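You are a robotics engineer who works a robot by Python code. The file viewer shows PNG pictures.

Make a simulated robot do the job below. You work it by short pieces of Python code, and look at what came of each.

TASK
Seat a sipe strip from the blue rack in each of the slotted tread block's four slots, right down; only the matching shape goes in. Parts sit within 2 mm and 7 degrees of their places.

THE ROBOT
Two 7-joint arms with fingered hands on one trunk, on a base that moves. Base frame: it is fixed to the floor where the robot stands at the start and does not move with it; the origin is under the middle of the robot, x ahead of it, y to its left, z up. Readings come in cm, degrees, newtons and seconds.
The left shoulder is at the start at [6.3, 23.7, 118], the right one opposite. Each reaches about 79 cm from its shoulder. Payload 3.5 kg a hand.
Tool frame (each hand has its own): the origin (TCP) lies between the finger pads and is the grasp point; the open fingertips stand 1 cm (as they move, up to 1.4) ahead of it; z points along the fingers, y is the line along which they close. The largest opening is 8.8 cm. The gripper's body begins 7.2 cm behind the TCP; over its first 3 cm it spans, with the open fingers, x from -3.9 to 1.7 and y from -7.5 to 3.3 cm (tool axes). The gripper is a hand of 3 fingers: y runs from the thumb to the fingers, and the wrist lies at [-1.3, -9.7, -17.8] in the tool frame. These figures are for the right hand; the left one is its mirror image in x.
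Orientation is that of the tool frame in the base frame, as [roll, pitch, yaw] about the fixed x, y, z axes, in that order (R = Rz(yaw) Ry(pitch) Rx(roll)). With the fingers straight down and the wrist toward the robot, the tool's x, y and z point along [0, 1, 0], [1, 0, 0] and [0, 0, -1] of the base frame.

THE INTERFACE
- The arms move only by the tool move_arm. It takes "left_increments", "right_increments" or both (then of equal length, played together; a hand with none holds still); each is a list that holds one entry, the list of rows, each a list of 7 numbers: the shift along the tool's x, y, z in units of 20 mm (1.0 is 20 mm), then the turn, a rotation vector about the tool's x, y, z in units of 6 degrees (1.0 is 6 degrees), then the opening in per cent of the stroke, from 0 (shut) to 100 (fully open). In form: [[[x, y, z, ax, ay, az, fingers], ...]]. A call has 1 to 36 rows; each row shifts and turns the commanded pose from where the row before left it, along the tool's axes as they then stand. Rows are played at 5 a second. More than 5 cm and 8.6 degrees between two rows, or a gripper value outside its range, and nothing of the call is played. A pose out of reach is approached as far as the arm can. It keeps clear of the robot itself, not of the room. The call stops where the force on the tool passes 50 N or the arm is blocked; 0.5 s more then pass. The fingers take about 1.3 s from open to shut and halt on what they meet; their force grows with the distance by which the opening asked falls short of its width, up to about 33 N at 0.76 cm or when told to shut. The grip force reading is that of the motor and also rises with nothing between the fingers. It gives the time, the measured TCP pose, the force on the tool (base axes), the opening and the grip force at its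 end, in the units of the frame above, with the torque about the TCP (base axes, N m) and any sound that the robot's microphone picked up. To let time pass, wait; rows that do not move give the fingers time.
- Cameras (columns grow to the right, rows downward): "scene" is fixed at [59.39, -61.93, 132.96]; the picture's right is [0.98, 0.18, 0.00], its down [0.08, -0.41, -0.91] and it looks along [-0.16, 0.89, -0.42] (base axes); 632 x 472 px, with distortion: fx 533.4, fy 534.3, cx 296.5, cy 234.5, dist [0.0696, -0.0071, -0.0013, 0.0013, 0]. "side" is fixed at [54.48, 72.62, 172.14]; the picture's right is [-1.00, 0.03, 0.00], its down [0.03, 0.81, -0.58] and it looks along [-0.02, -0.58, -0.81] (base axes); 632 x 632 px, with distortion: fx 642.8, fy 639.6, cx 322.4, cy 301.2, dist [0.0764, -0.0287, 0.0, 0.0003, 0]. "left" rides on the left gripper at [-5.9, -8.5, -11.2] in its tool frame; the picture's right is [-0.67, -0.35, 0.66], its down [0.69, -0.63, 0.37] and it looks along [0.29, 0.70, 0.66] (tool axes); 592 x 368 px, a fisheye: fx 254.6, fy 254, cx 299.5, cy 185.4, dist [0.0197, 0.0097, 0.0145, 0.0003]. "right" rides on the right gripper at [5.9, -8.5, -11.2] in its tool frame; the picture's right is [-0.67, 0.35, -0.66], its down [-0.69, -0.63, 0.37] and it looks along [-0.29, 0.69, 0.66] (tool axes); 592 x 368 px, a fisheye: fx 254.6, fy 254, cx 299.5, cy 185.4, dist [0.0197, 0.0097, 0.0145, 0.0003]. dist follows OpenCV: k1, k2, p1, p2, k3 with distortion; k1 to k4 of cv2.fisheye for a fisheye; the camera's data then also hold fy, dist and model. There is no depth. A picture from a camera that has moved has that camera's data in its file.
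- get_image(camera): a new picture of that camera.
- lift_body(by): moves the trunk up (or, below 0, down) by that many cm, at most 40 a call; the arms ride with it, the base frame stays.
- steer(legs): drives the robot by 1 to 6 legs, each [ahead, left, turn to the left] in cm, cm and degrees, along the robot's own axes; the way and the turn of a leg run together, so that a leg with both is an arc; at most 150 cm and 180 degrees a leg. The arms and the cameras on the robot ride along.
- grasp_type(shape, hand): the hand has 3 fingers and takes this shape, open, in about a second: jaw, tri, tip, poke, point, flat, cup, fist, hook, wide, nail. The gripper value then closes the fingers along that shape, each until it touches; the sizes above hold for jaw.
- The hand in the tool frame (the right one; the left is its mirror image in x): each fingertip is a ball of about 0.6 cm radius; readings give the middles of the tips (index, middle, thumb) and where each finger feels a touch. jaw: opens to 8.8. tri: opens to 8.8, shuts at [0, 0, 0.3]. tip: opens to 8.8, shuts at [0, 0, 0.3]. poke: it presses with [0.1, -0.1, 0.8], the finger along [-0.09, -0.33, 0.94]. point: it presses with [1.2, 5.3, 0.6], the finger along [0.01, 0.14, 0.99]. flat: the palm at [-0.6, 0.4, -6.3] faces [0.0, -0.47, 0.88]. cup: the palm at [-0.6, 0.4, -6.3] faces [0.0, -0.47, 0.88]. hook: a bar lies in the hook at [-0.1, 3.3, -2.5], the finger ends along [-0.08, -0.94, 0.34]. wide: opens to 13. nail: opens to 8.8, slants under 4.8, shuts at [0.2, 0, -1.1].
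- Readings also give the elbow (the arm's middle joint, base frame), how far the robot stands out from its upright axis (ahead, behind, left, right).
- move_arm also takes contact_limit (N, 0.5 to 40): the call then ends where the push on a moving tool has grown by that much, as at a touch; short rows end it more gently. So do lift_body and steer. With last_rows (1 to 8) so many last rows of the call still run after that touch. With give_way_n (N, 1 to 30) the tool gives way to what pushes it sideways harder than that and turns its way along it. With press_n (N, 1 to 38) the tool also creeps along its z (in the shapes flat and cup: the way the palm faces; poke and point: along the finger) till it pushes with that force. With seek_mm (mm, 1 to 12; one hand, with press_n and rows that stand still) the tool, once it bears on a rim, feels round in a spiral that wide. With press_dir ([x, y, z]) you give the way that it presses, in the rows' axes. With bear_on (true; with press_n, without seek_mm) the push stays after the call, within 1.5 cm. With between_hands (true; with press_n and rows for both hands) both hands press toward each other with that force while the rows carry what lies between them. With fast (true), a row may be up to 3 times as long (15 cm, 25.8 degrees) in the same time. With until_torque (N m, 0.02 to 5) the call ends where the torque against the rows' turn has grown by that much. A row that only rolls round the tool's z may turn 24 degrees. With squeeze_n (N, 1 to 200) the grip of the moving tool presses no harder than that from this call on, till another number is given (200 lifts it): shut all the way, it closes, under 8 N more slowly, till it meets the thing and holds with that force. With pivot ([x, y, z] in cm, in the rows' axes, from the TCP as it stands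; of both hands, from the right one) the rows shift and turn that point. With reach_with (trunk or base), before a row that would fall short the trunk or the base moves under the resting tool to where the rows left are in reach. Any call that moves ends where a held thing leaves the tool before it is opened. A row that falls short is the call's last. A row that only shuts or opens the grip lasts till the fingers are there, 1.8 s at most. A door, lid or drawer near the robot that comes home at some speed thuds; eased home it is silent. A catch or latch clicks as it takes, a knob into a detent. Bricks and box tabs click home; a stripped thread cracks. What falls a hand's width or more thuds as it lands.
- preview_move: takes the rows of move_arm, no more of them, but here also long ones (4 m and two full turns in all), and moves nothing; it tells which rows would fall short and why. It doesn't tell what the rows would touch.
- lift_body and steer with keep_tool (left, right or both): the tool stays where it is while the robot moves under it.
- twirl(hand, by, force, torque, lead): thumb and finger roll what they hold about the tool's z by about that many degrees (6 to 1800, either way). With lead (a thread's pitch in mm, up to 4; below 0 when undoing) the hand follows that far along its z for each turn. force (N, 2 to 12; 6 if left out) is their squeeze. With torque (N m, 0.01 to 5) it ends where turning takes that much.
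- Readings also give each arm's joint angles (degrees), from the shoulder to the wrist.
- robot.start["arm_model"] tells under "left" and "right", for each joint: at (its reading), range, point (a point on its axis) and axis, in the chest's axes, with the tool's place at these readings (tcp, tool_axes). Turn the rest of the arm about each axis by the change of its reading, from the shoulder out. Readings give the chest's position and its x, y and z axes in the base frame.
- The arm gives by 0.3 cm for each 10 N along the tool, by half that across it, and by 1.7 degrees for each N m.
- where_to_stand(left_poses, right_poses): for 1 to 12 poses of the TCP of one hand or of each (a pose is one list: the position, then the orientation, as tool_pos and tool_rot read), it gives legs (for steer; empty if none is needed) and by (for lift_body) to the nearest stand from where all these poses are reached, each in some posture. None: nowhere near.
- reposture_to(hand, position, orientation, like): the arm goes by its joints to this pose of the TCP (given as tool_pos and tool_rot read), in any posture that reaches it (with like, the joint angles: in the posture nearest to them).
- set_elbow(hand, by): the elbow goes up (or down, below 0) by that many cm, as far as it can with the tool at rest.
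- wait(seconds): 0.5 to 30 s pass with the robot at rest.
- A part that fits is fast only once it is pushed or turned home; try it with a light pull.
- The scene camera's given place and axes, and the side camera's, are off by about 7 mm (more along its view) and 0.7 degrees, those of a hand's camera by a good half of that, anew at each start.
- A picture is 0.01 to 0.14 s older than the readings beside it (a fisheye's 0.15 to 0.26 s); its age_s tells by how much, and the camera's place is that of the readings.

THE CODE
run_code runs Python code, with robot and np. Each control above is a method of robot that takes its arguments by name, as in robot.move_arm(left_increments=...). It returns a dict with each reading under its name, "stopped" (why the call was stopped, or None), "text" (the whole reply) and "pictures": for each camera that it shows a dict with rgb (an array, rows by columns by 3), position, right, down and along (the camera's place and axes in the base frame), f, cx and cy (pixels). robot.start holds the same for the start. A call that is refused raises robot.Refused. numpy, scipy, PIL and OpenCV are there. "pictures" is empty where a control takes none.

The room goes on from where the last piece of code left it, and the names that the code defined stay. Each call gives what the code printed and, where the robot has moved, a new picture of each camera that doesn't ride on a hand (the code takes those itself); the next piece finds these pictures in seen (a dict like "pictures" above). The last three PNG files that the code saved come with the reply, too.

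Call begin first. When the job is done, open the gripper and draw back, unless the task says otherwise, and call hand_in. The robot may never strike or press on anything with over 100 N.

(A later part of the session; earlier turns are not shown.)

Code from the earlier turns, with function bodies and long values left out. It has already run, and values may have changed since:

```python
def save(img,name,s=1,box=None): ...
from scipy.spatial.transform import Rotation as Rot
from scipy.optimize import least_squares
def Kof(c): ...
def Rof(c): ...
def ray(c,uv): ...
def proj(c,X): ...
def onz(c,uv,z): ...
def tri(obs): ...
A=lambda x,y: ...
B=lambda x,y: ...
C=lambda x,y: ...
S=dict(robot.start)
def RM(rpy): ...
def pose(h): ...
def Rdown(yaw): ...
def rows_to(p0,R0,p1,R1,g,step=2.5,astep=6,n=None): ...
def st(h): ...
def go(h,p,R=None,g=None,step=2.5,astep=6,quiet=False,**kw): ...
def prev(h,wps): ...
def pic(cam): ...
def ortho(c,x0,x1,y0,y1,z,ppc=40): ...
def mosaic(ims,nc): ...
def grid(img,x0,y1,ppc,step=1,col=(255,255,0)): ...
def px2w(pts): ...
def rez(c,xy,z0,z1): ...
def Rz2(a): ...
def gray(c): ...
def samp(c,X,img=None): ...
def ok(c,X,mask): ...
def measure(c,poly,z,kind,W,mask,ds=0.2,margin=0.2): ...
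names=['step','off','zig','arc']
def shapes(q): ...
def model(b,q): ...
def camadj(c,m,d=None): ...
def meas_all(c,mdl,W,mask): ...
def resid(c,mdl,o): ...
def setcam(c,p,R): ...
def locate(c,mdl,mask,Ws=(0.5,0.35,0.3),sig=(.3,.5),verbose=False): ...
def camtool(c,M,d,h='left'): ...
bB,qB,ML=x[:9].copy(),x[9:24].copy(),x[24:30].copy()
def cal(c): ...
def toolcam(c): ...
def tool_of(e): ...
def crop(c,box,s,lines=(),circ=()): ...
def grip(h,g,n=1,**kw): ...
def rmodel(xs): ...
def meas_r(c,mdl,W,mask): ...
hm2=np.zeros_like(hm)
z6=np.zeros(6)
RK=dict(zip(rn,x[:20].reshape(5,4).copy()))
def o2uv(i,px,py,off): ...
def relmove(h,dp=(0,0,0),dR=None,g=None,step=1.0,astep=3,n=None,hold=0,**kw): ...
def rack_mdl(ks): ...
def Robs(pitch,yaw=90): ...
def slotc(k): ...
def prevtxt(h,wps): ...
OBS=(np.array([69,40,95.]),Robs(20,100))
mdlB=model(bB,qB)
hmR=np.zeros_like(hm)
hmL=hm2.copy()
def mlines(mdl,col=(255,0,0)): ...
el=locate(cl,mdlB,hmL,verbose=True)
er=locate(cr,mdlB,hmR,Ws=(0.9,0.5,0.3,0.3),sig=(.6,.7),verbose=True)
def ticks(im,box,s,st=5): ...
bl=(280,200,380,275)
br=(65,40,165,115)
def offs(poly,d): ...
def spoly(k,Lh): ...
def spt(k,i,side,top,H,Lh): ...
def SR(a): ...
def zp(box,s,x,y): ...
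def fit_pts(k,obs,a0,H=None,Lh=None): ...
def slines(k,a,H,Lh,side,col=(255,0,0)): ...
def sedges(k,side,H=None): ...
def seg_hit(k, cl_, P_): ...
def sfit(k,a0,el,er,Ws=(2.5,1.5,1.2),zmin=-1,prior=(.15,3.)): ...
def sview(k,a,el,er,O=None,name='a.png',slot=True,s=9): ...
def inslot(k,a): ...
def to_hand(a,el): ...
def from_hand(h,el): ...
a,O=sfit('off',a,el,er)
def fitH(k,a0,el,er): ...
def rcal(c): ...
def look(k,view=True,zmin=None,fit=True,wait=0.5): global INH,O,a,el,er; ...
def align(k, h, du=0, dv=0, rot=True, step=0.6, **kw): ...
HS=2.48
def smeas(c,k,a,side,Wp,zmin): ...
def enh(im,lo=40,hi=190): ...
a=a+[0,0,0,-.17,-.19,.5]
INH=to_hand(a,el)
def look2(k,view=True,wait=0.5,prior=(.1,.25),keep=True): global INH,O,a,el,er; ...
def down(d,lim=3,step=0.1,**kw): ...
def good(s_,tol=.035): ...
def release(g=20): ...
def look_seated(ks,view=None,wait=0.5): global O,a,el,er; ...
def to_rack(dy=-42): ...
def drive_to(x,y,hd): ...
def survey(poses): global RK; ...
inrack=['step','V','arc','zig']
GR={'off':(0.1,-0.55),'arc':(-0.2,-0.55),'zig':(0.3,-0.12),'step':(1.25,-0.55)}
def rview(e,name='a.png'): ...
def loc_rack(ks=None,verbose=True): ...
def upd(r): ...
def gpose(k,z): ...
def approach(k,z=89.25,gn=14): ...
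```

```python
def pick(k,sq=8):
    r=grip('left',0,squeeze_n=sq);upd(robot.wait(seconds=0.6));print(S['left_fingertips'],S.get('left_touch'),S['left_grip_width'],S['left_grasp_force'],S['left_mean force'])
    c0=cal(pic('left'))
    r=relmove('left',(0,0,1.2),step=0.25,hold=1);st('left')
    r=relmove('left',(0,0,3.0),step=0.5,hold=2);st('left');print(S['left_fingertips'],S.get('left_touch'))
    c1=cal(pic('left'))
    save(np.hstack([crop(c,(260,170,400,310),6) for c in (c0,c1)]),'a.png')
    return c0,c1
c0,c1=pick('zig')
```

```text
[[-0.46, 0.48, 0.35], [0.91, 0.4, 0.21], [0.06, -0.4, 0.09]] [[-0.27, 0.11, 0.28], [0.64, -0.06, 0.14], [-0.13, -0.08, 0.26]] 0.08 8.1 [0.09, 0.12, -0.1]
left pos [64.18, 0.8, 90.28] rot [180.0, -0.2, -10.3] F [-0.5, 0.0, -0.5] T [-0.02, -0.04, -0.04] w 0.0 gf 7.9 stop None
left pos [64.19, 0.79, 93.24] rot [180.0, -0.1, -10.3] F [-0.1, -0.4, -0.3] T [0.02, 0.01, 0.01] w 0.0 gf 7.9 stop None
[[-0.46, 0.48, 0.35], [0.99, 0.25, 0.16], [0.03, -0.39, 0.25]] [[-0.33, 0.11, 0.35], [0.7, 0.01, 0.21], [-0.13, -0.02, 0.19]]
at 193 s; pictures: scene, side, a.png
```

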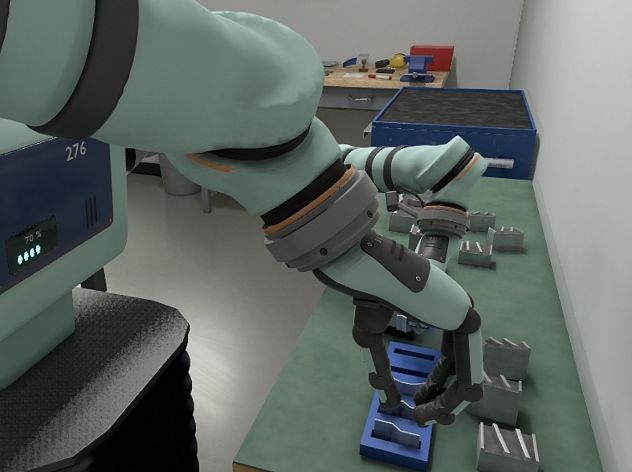

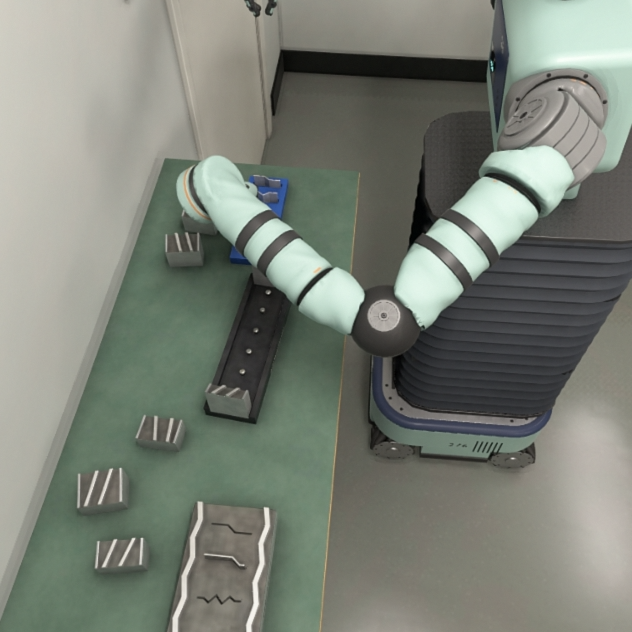

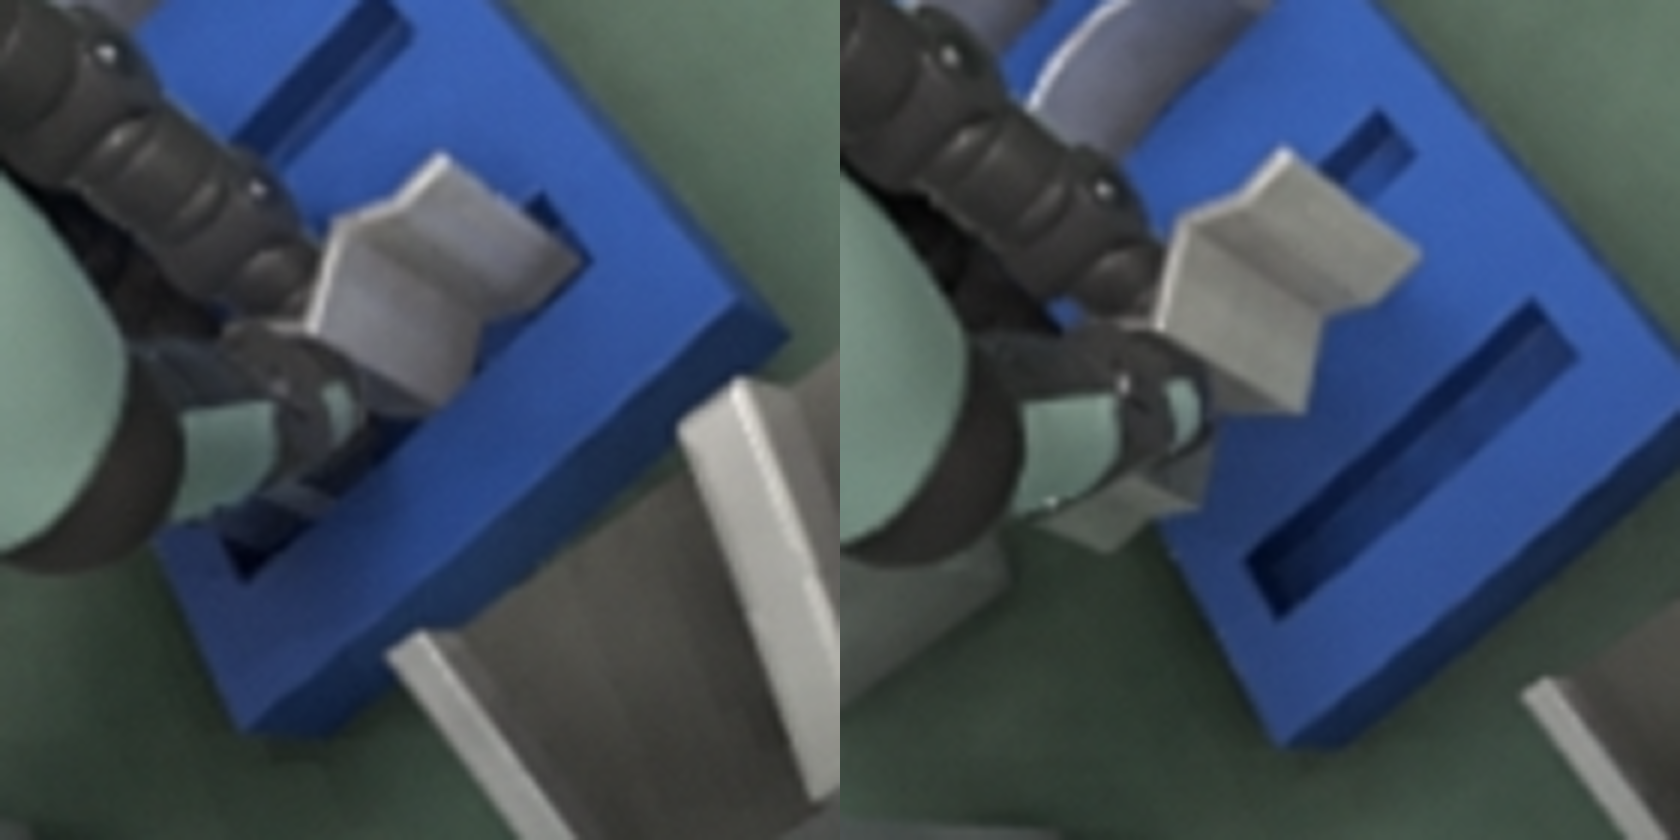

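```python
inrack=['step','V','arc'];seated=['off']
def mloc(excl=()): return [m for j,m in enumerate(mdlB) if j>=4 or (names[j] not in seated and names[j] not in excl)]
def to_block(k,base=(20,29.5,-6.8),dy=0):
    p,R=pose('left');go('left',[p[0],p[1],101],R,step=1.2,quiet=True);go('left',[63.3,2,101],Rdown(-7.3),step=1.5,quiet=True)
    drive_to(*base)
    c_=slotc(k)+Rz2(bB[2])@GR[k];go('left',[c_[0],c_[1],95.8],Rdown(-7.3),step=1.5)
    o=OBS[0]+[0,dy,0];t=prevtxt('right',[([66,30,103],Robs(10,100)),(o,OBS[1])]);print(t)
    if 'every row' in t:
        go('right',[66,30,103],Robs(10,100),quiet=True);go('right',o,OBS[1],step=1.5,contact_limit=4)
def first_look(k):
    global el,er,bl,br
    upd(robot.wait(seconds=0.6))
    el=locate(cal(pic('left')),mloc(),hmL,verbose=True);er=locate(rcal(pic('right')),mloc(),hmR,verbose=True)
    p,R=tool_of(el);ctr_=p+R@[-GR[k][0],0,1]
    u=proj(el,ctr_).astype(int);bl=(u[0]-45,u[1]-42,u[0]+55,u[1]+43)
    u=proj(er,ctr_).astype(int);br=(max(u[0]-55,0),max(u[1]-40,0),max(u[0]-55,0)+100,max(u[1]-40,0)+80)
    save(enh(crop(el,bl,12),35,190),'b.png');save(enh(crop(er,br,12),20,160),'c.png')
to_block('zig',dy=3);first_look('zig')
```

```text
base [20.67, 31.24, -7.1] None
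left pos [66.31, 56.4, 95.81] rot [-179.9, 0.3, -7.3] F [-0.3, 0.6, -0.5] T [0.02, 0.04, 0.0] w 0.0 gf 8.2 stop None
every row is in reach
right pos [68.95, 43.0, 95.2] rot [160.3, 0.0, 100.0] F [0.2, -0.7, 0.3] T [0.01, 0.02, 0.0] w 0.64 gf 0.0 stop None
loc n 136 med 0.038500949050303185 d [ 0.119 -0.075  0.018 -0.084  0.096  0.   ]
loc n 189 med 0.06337608010954902 d [-0.029  0.1    0.023 -0.237  0.127 -0.17 ]
at 211 s; pictures: scene, side, b.png, c.png
```

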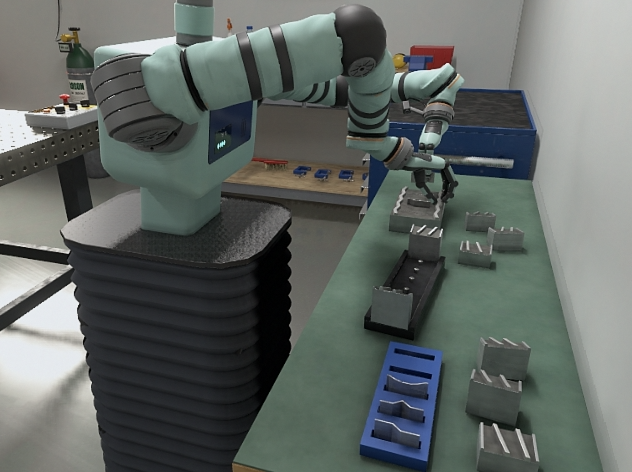

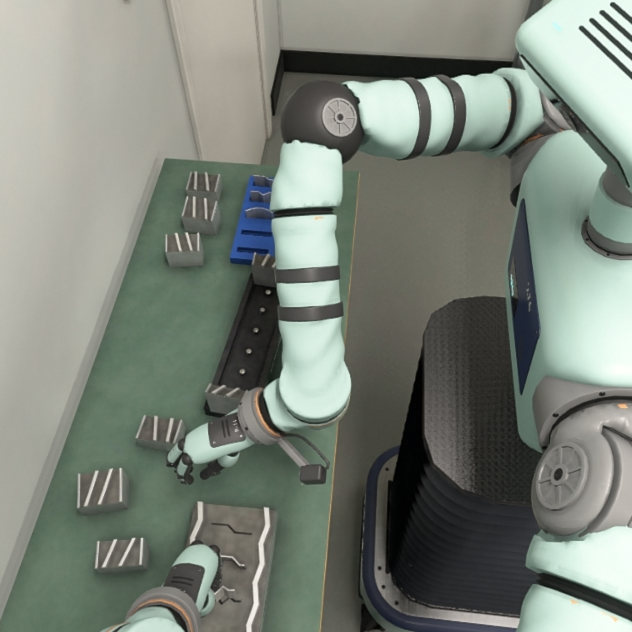

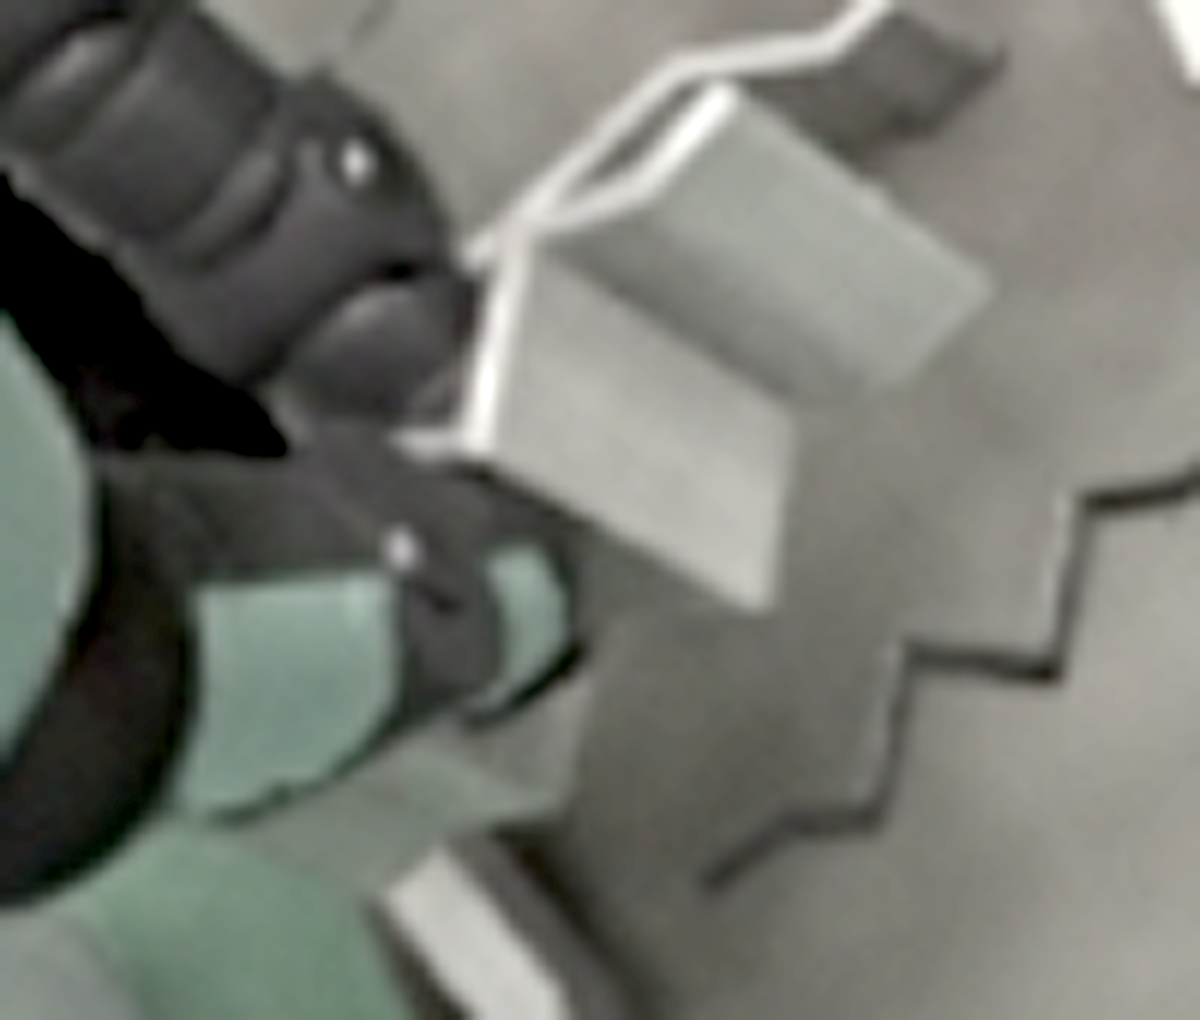

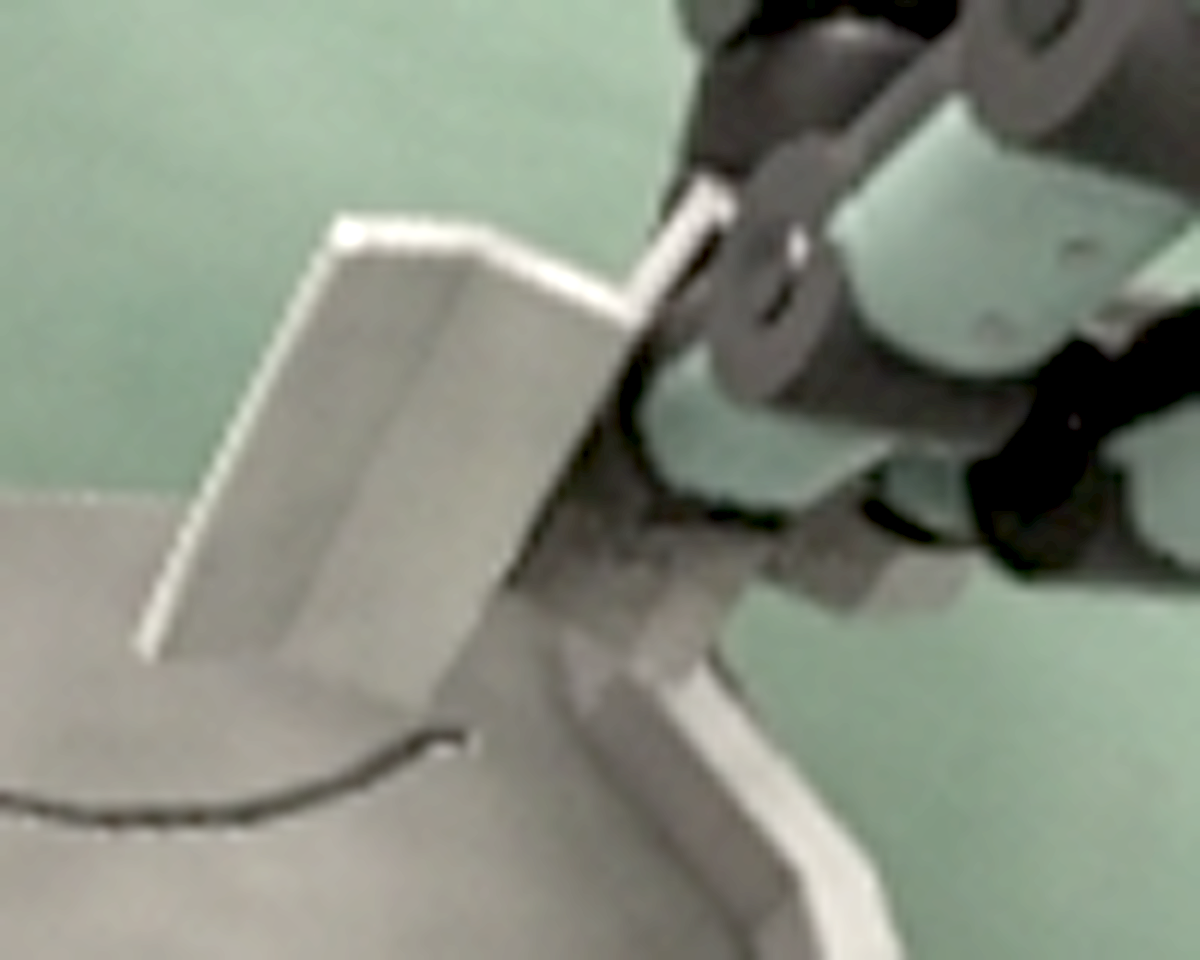

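```python
def look(k,view=True,wait=0.5,zm=.03,prior=(.15,3.)):
    global el,er,a,INH,O
    if wait: upd(robot.wait(seconds=wait))
    F=S.get('left_mean force')
    cl=cal(pic('left'));cr=rcal(pic('right'))
    ex=[k] if from_hand(INH,cl)[2]-bB[3]<1.6 else []
    el=locate(cl,mloc(ex),hmL);er=locate(cr,mloc(ex),hmR)
    a0=from_hand(INH,el)
    a,O=sfit(k,a0,el,er,zmin=bB[3]+zm,prior=prior);INH=to_hand(a,el)
    print(' shift',(a-a0).round(2),'| u,v,h,roll,pitch,yaw',inslot(k,a).round(3),'F',F,'tool',tool_of(el)[0].round(2))
    if view: sview(k,a,el,er,O)
    return inslot(k,a)
def look2(k,view=True,wait=0.5,prior=(.1,.5)): return look(k,view,wait,.6,prior)
L_=lambda i,sd_,top,x,y:(el,i,sd_,top,zp(bl,12,x,y))
R_=lambda i,sd_,top,x,y:(er,i,sd_,top,zp(br,12,x,y))
obs=[L_(0,0,1,722,92),L_(1,0,1,645,188),L_(2,0,1,520,228),L_(3,0,1,478,445),L_(0,1,0,993,290),L_(1,1,0,895,380),L_(2,1,0,795,415),L_(3,1,0,770,610),L_(5,1,0,565,808),L_(7,1,0,378,905),
R_(0,0,1,345,232),R_(1,0,1,482,240),R_(2,0,1,625,312),R_(3,0,1,710,190),R_(0,-1,0,155,660),R_(1,-1,0,275,652),R_(2,-1,0,418,718),R_(6,-1,0,852,610),R_(7,-1,0,945,605)]
a=fit_pts('zig',obs,[66,56,94,0,0,-7]);print(a)
a,O=sfit('zig',a,el,er);print(inslot('zig',a));INH=to_hand(a,el)
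sview('zig',a,el,er,O,name='b.png')
align('zig',1.1);look('zig')
```

```text
res [[-0.0, -0.1], [-1.4, 0.3], [-0.6, 0.4], [-0.7, -0.2], [-0.4, 0.1], [0.4, 0.3], [-0.0, 0.0], [-0.7, 0.0], [-0.2, -0.2], [0.2, -0.2], [-0.4, 0.2], [-0.4, -0.0], [-0.0, -0.5], [-0.8, 0.3], [-0.2, 0.3], [0.1, 0.0], [0.2, -1.1], [-0.3, 0.0], [-0.3, 0.0]]
[66.157 56.651 93.878  5.254 -2.276 -0.856  2.475  2.477]
sfit n [44, 61] med px 0.10
[ 0.019  0.619  4.074  4.887 -1.982  6.065]
sfit n [54, 49] med px 0.11
 shift [-0.01 -0.02 -0.    0.81 -0.17  0.06] | u,v,h,roll,pitch,yaw [-0.123 -0.033  1.077  1.163 -0.104 -0.145] F [0.17, -0.08, -0.32] tool [66.2  55.88 92.91]
at 213 s; pictures: scene, side, b.png, a.png
```

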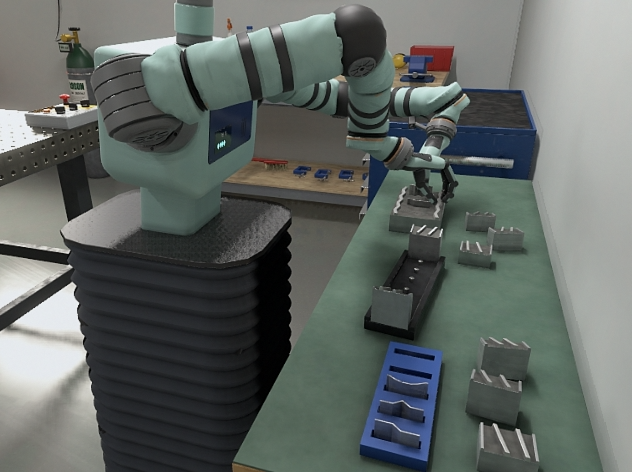

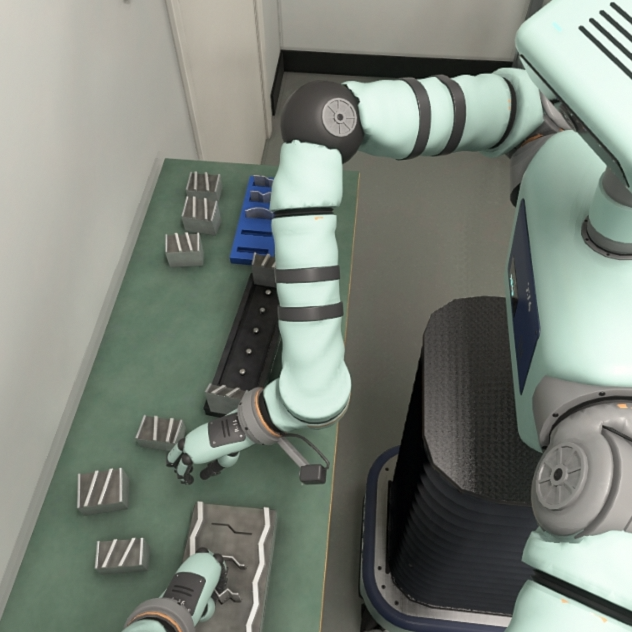

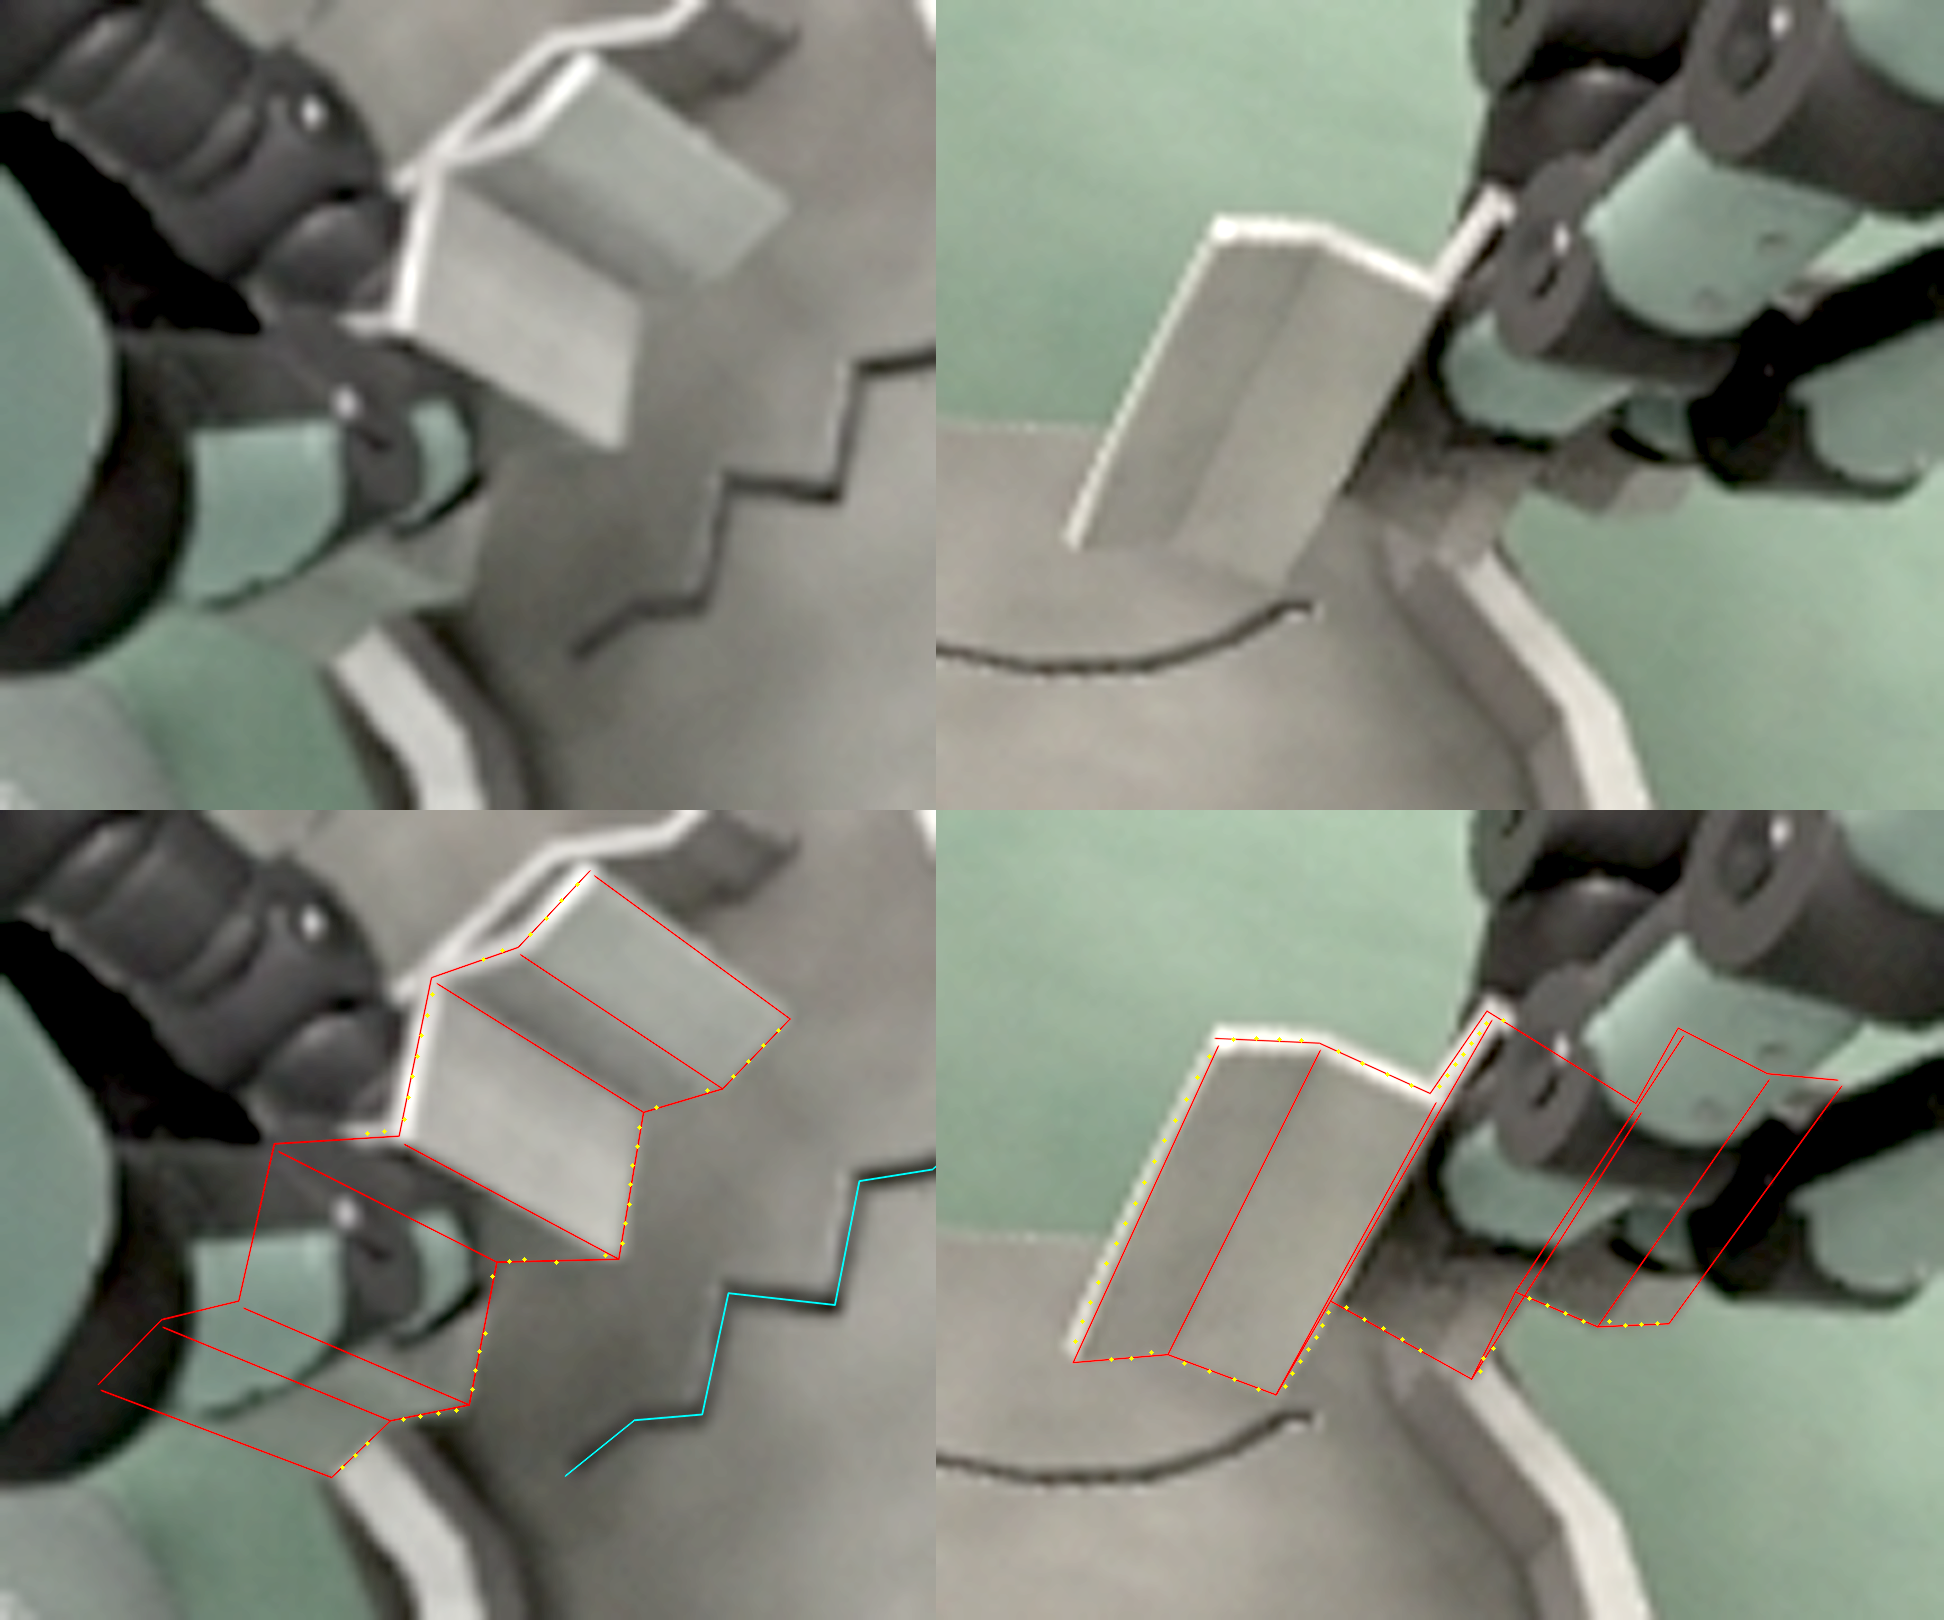

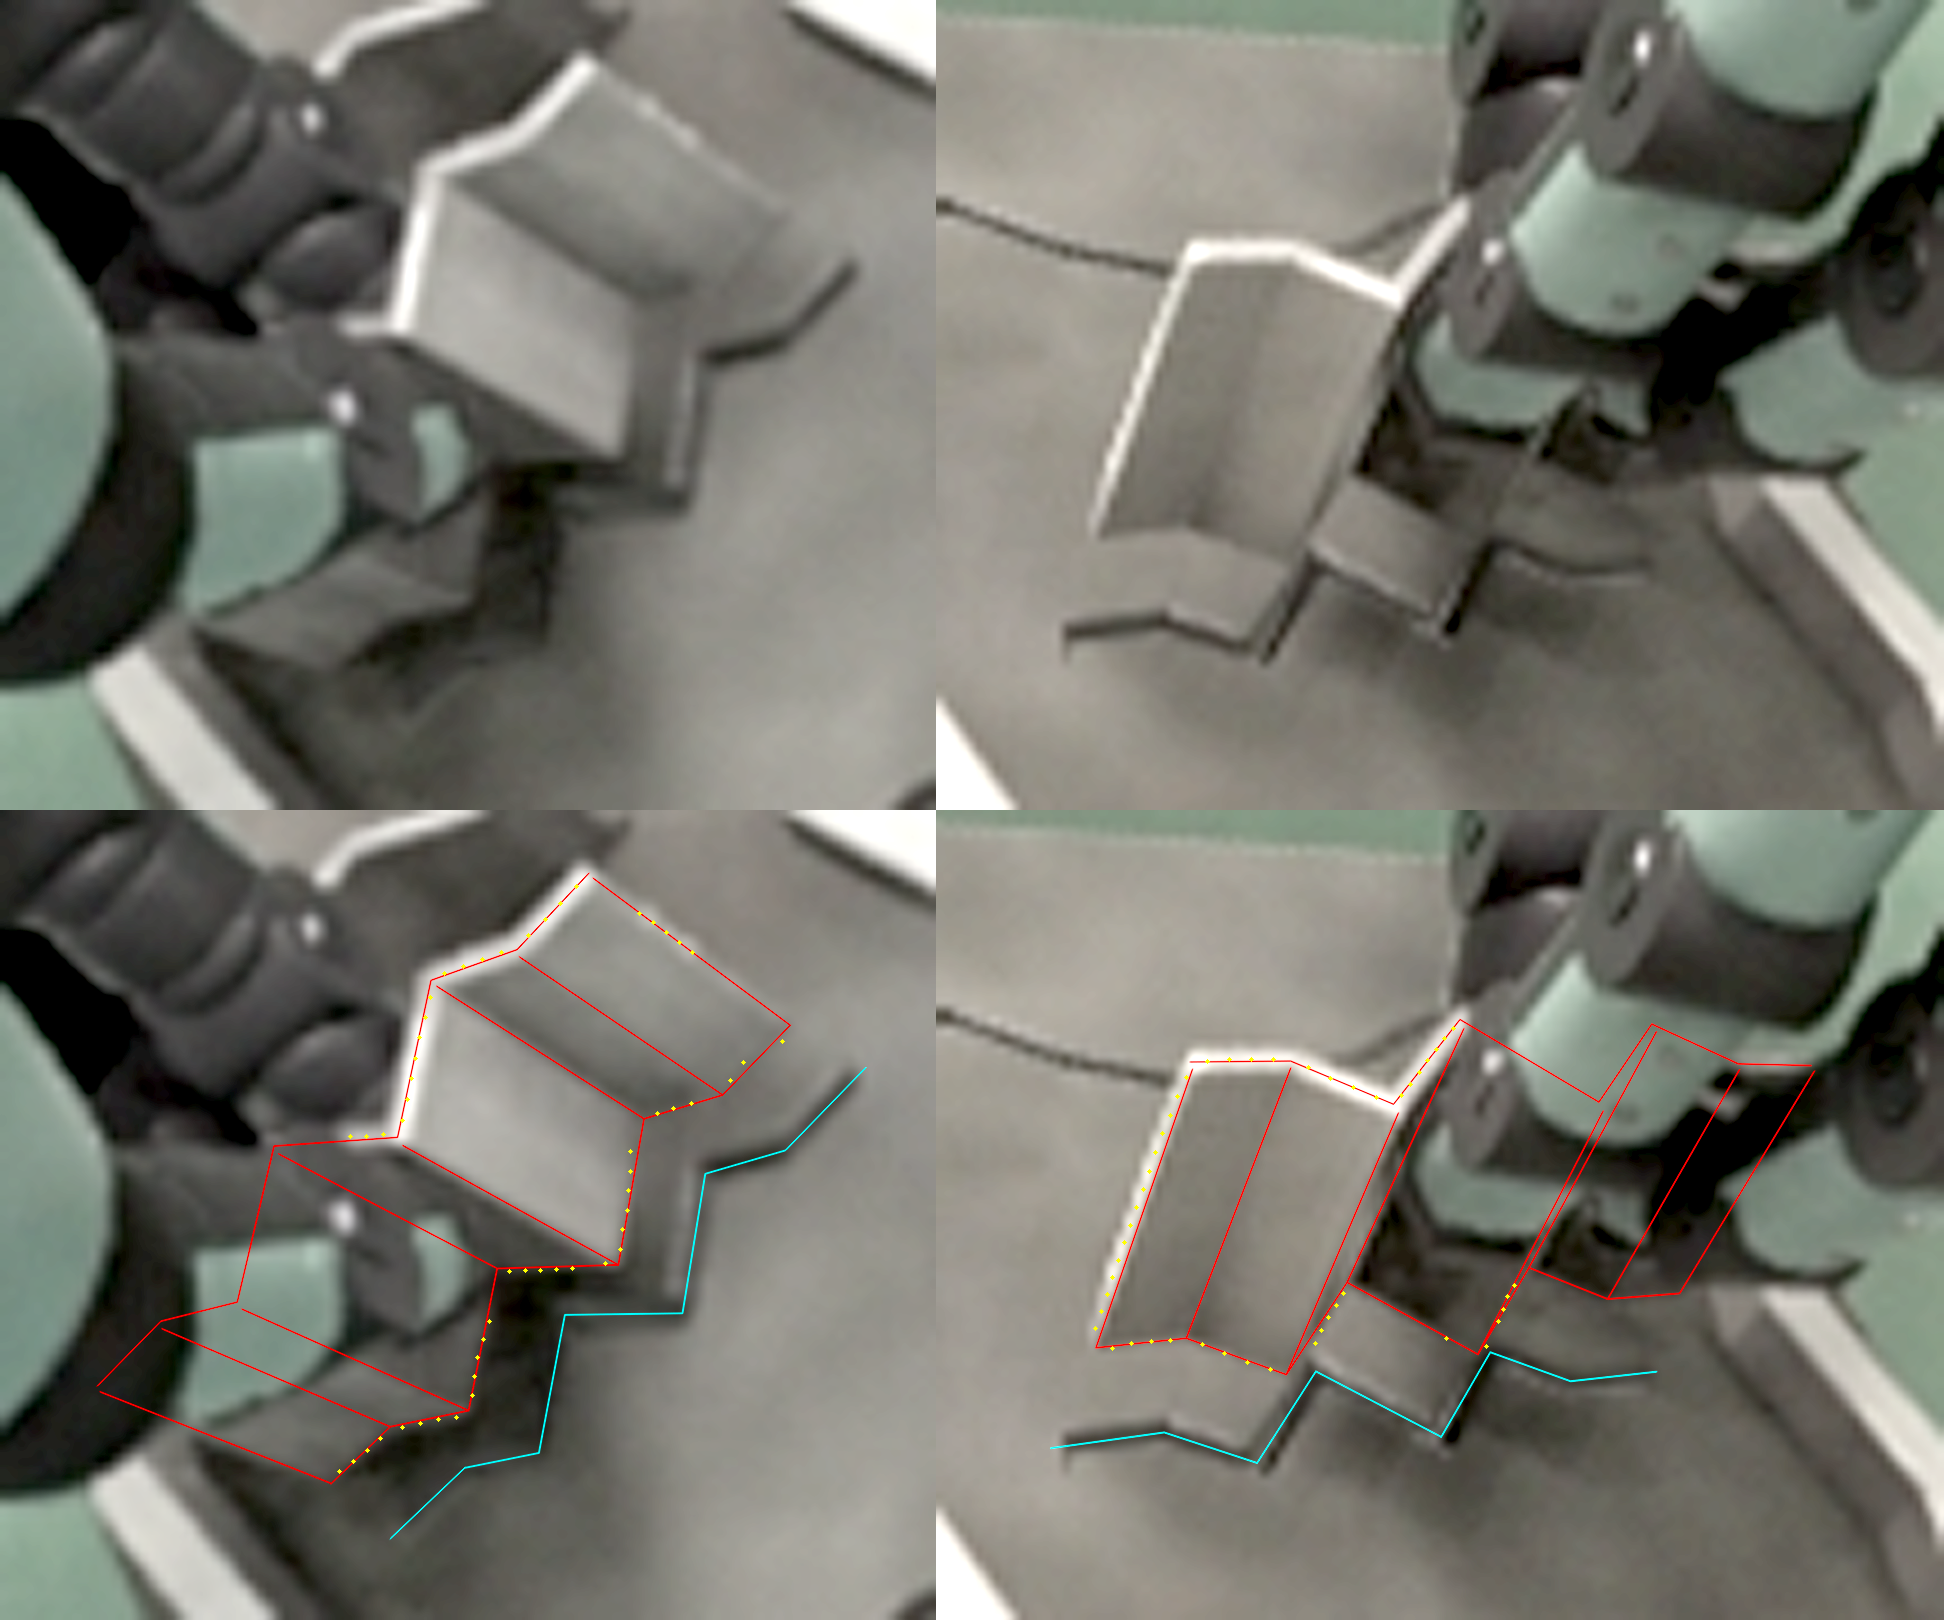

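```python
def insert(k,tries=7,h=0.16):
    for i in range(tries):
        align(k,h);s_=look2(k,view=False)
        if good(s_): break
    if good(s_):
        down(0.6);s_=look2(k)
    else: sview(k,a,el,er,O)
    return s_
align('zig',0.9);look('zig',view=False)
s_=insert('zig')
```

```text
sfit n [45, 44] med px 0.10
 shift [-0.01 -0.02 -0.01 -0.17  0.09 -0.33] | u,v,h,roll,pitch,yaw [ 0.075 -0.027  0.855 -0.103  0.251 -0.438] F [0.12, 0.11, 0.26] tool [66.42 55.92 92.7 ]
sfit n [23, 27] med px 0.06
 shift [-0.    0.    0.    0.15  0.04 -0.11] | u,v,h,roll,pitch,yaw [-0.006 -0.07   0.162  0.122 -0.172 -0.07 ] F [0.1, -0.26, -0.27] tool [66.32 55.89 92.  ]
sfit n [20, 26] med px 0.05
 shift [-0.    0.    0.   -0.    0.03  0.05] | u,v,h,roll,pitch,yaw [ 0.015  0.013  0.181  0.127 -0.125 -0.008] F [0.32, 0.02, -0.26] tool [66.36 55.97 92.02]
down: None [66.42, 55.92, 91.34] [-0.5, 0.2, 0.6] 
sfit n [18, 23] med px 0.09
 shift [-0.01 -0.02 -0.01 -0.42  0.04  0.09] | u,v,h,roll,pitch,yaw [-0.002  0.007 -0.542 -0.32  -0.08   0.073] F [-0.45, -0.48, -0.24] tool [66.35 55.99 91.31]
at 219 s; pictures: scene, side, a.png
```

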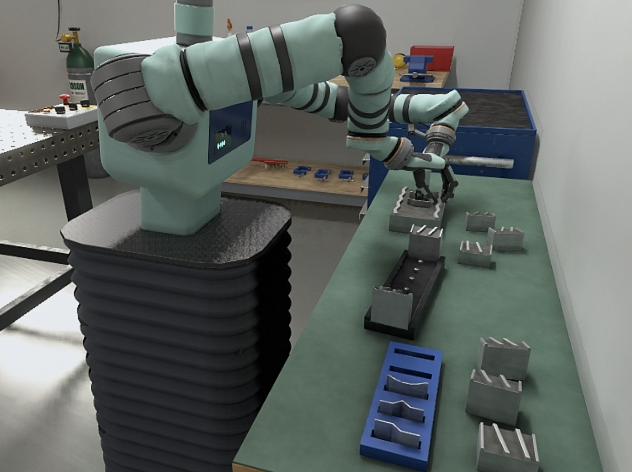

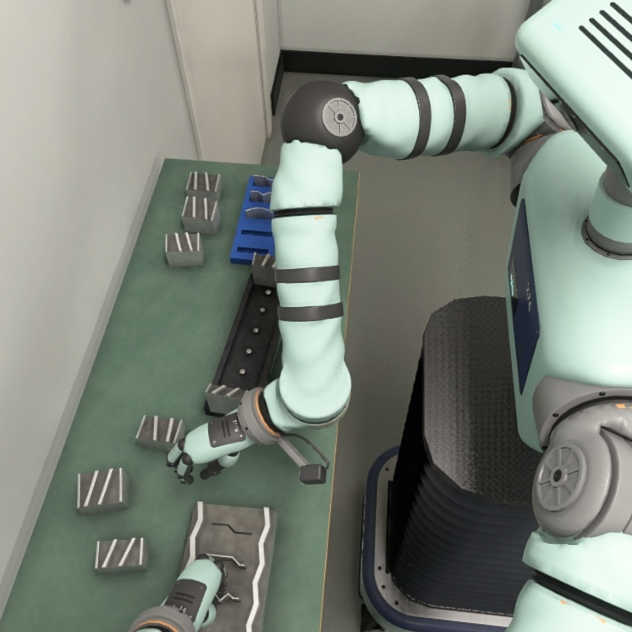

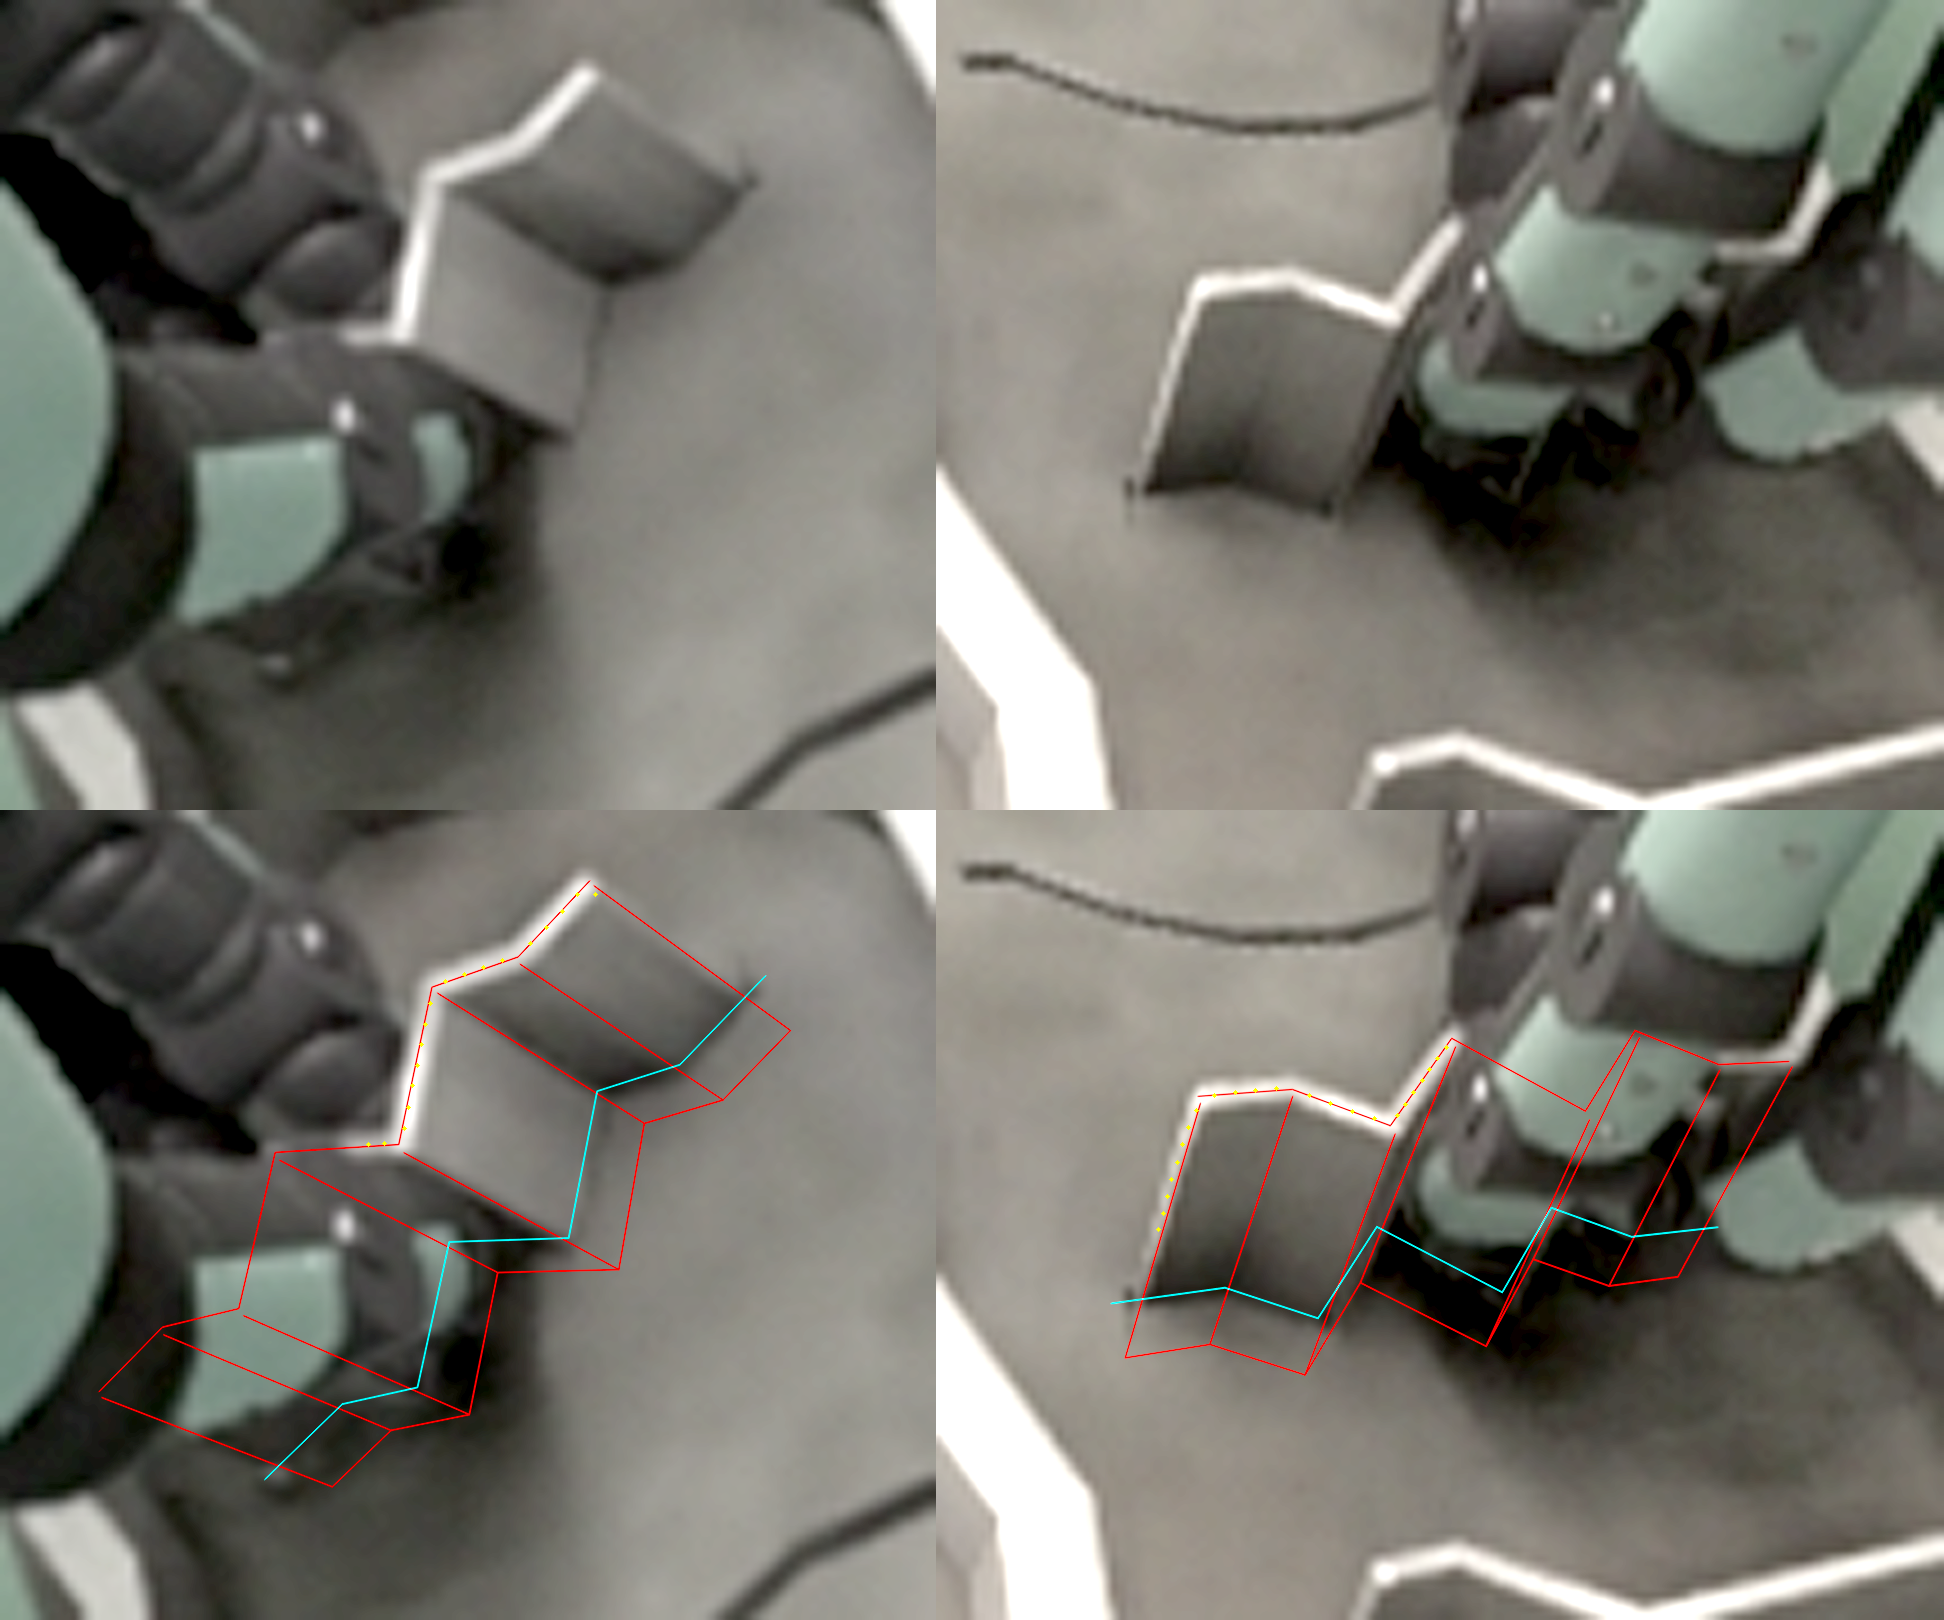

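```python
down(0.65,lim=4);s_=look2('zig',view=False)
def look_seated(ks,view=None,wait=0.5):
    global el,er,a,O
    if wait: upd(robot.wait(seconds=wait))
    el=locate(cal(pic('left')),mloc(),hmL);er=locate(rcal(pic('right')),mloc(),hmR)
    for k in ks:
        a0=np.r_[slotc(k),bB[3]-1.0,0,0,bB[2]]
        a,O=sfit(k,a0,el,er,zmin=bB[3]+.4,prior=(.3,2.));print(k,inslot(k,a).round(3),'top over block %.2f'%(a[2]+HS-bB[3]))
        if view==k: sview(k,a,el,er,O)
if s_[2]<-0.9:
    release();seated.append('zig');relmove('left',(3,0,1));look_seated(seated,'zig')
```

```text
down: stopped in row 7 (left hand): the force on the tool changed by as much as was asked; the commanded pose now lies on the row's line, as far along as the tool got [66.31, 55.93, 90.85] [0.9, 0.7, 0.6] 
sfit n [20, 20] med px 0.07
 shift [ 0.01 -0.   -0.01 -0.06  0.88 -0.38] | u,v,h,roll,pitch,yaw [-0.031 -0.049 -0.997 -0.341  0.832 -0.323] F [0.2, 0.06, 0.87] tool [66.31 55.93 90.86]
left pos [66.23, 56.01, 94.8] rot [173.9, 1.3, -13.2] F [0.0, 0.4, -0.2] T [-0.02, -0.01, 0.02] w 1.85 gf 0.1 stop None
sfit n [32, 34] med px 0.05
off [-0.016 -0.003 -0.956 -0.355 -0.073 -0.107] top over block 1.52
sfit n [37, 39] med px 0.05
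zig [ 0.01   0.002 -0.965  0.552  0.018 -0.059] top over block 1.52
at 227 s; pictures: scene, side, a.png
```

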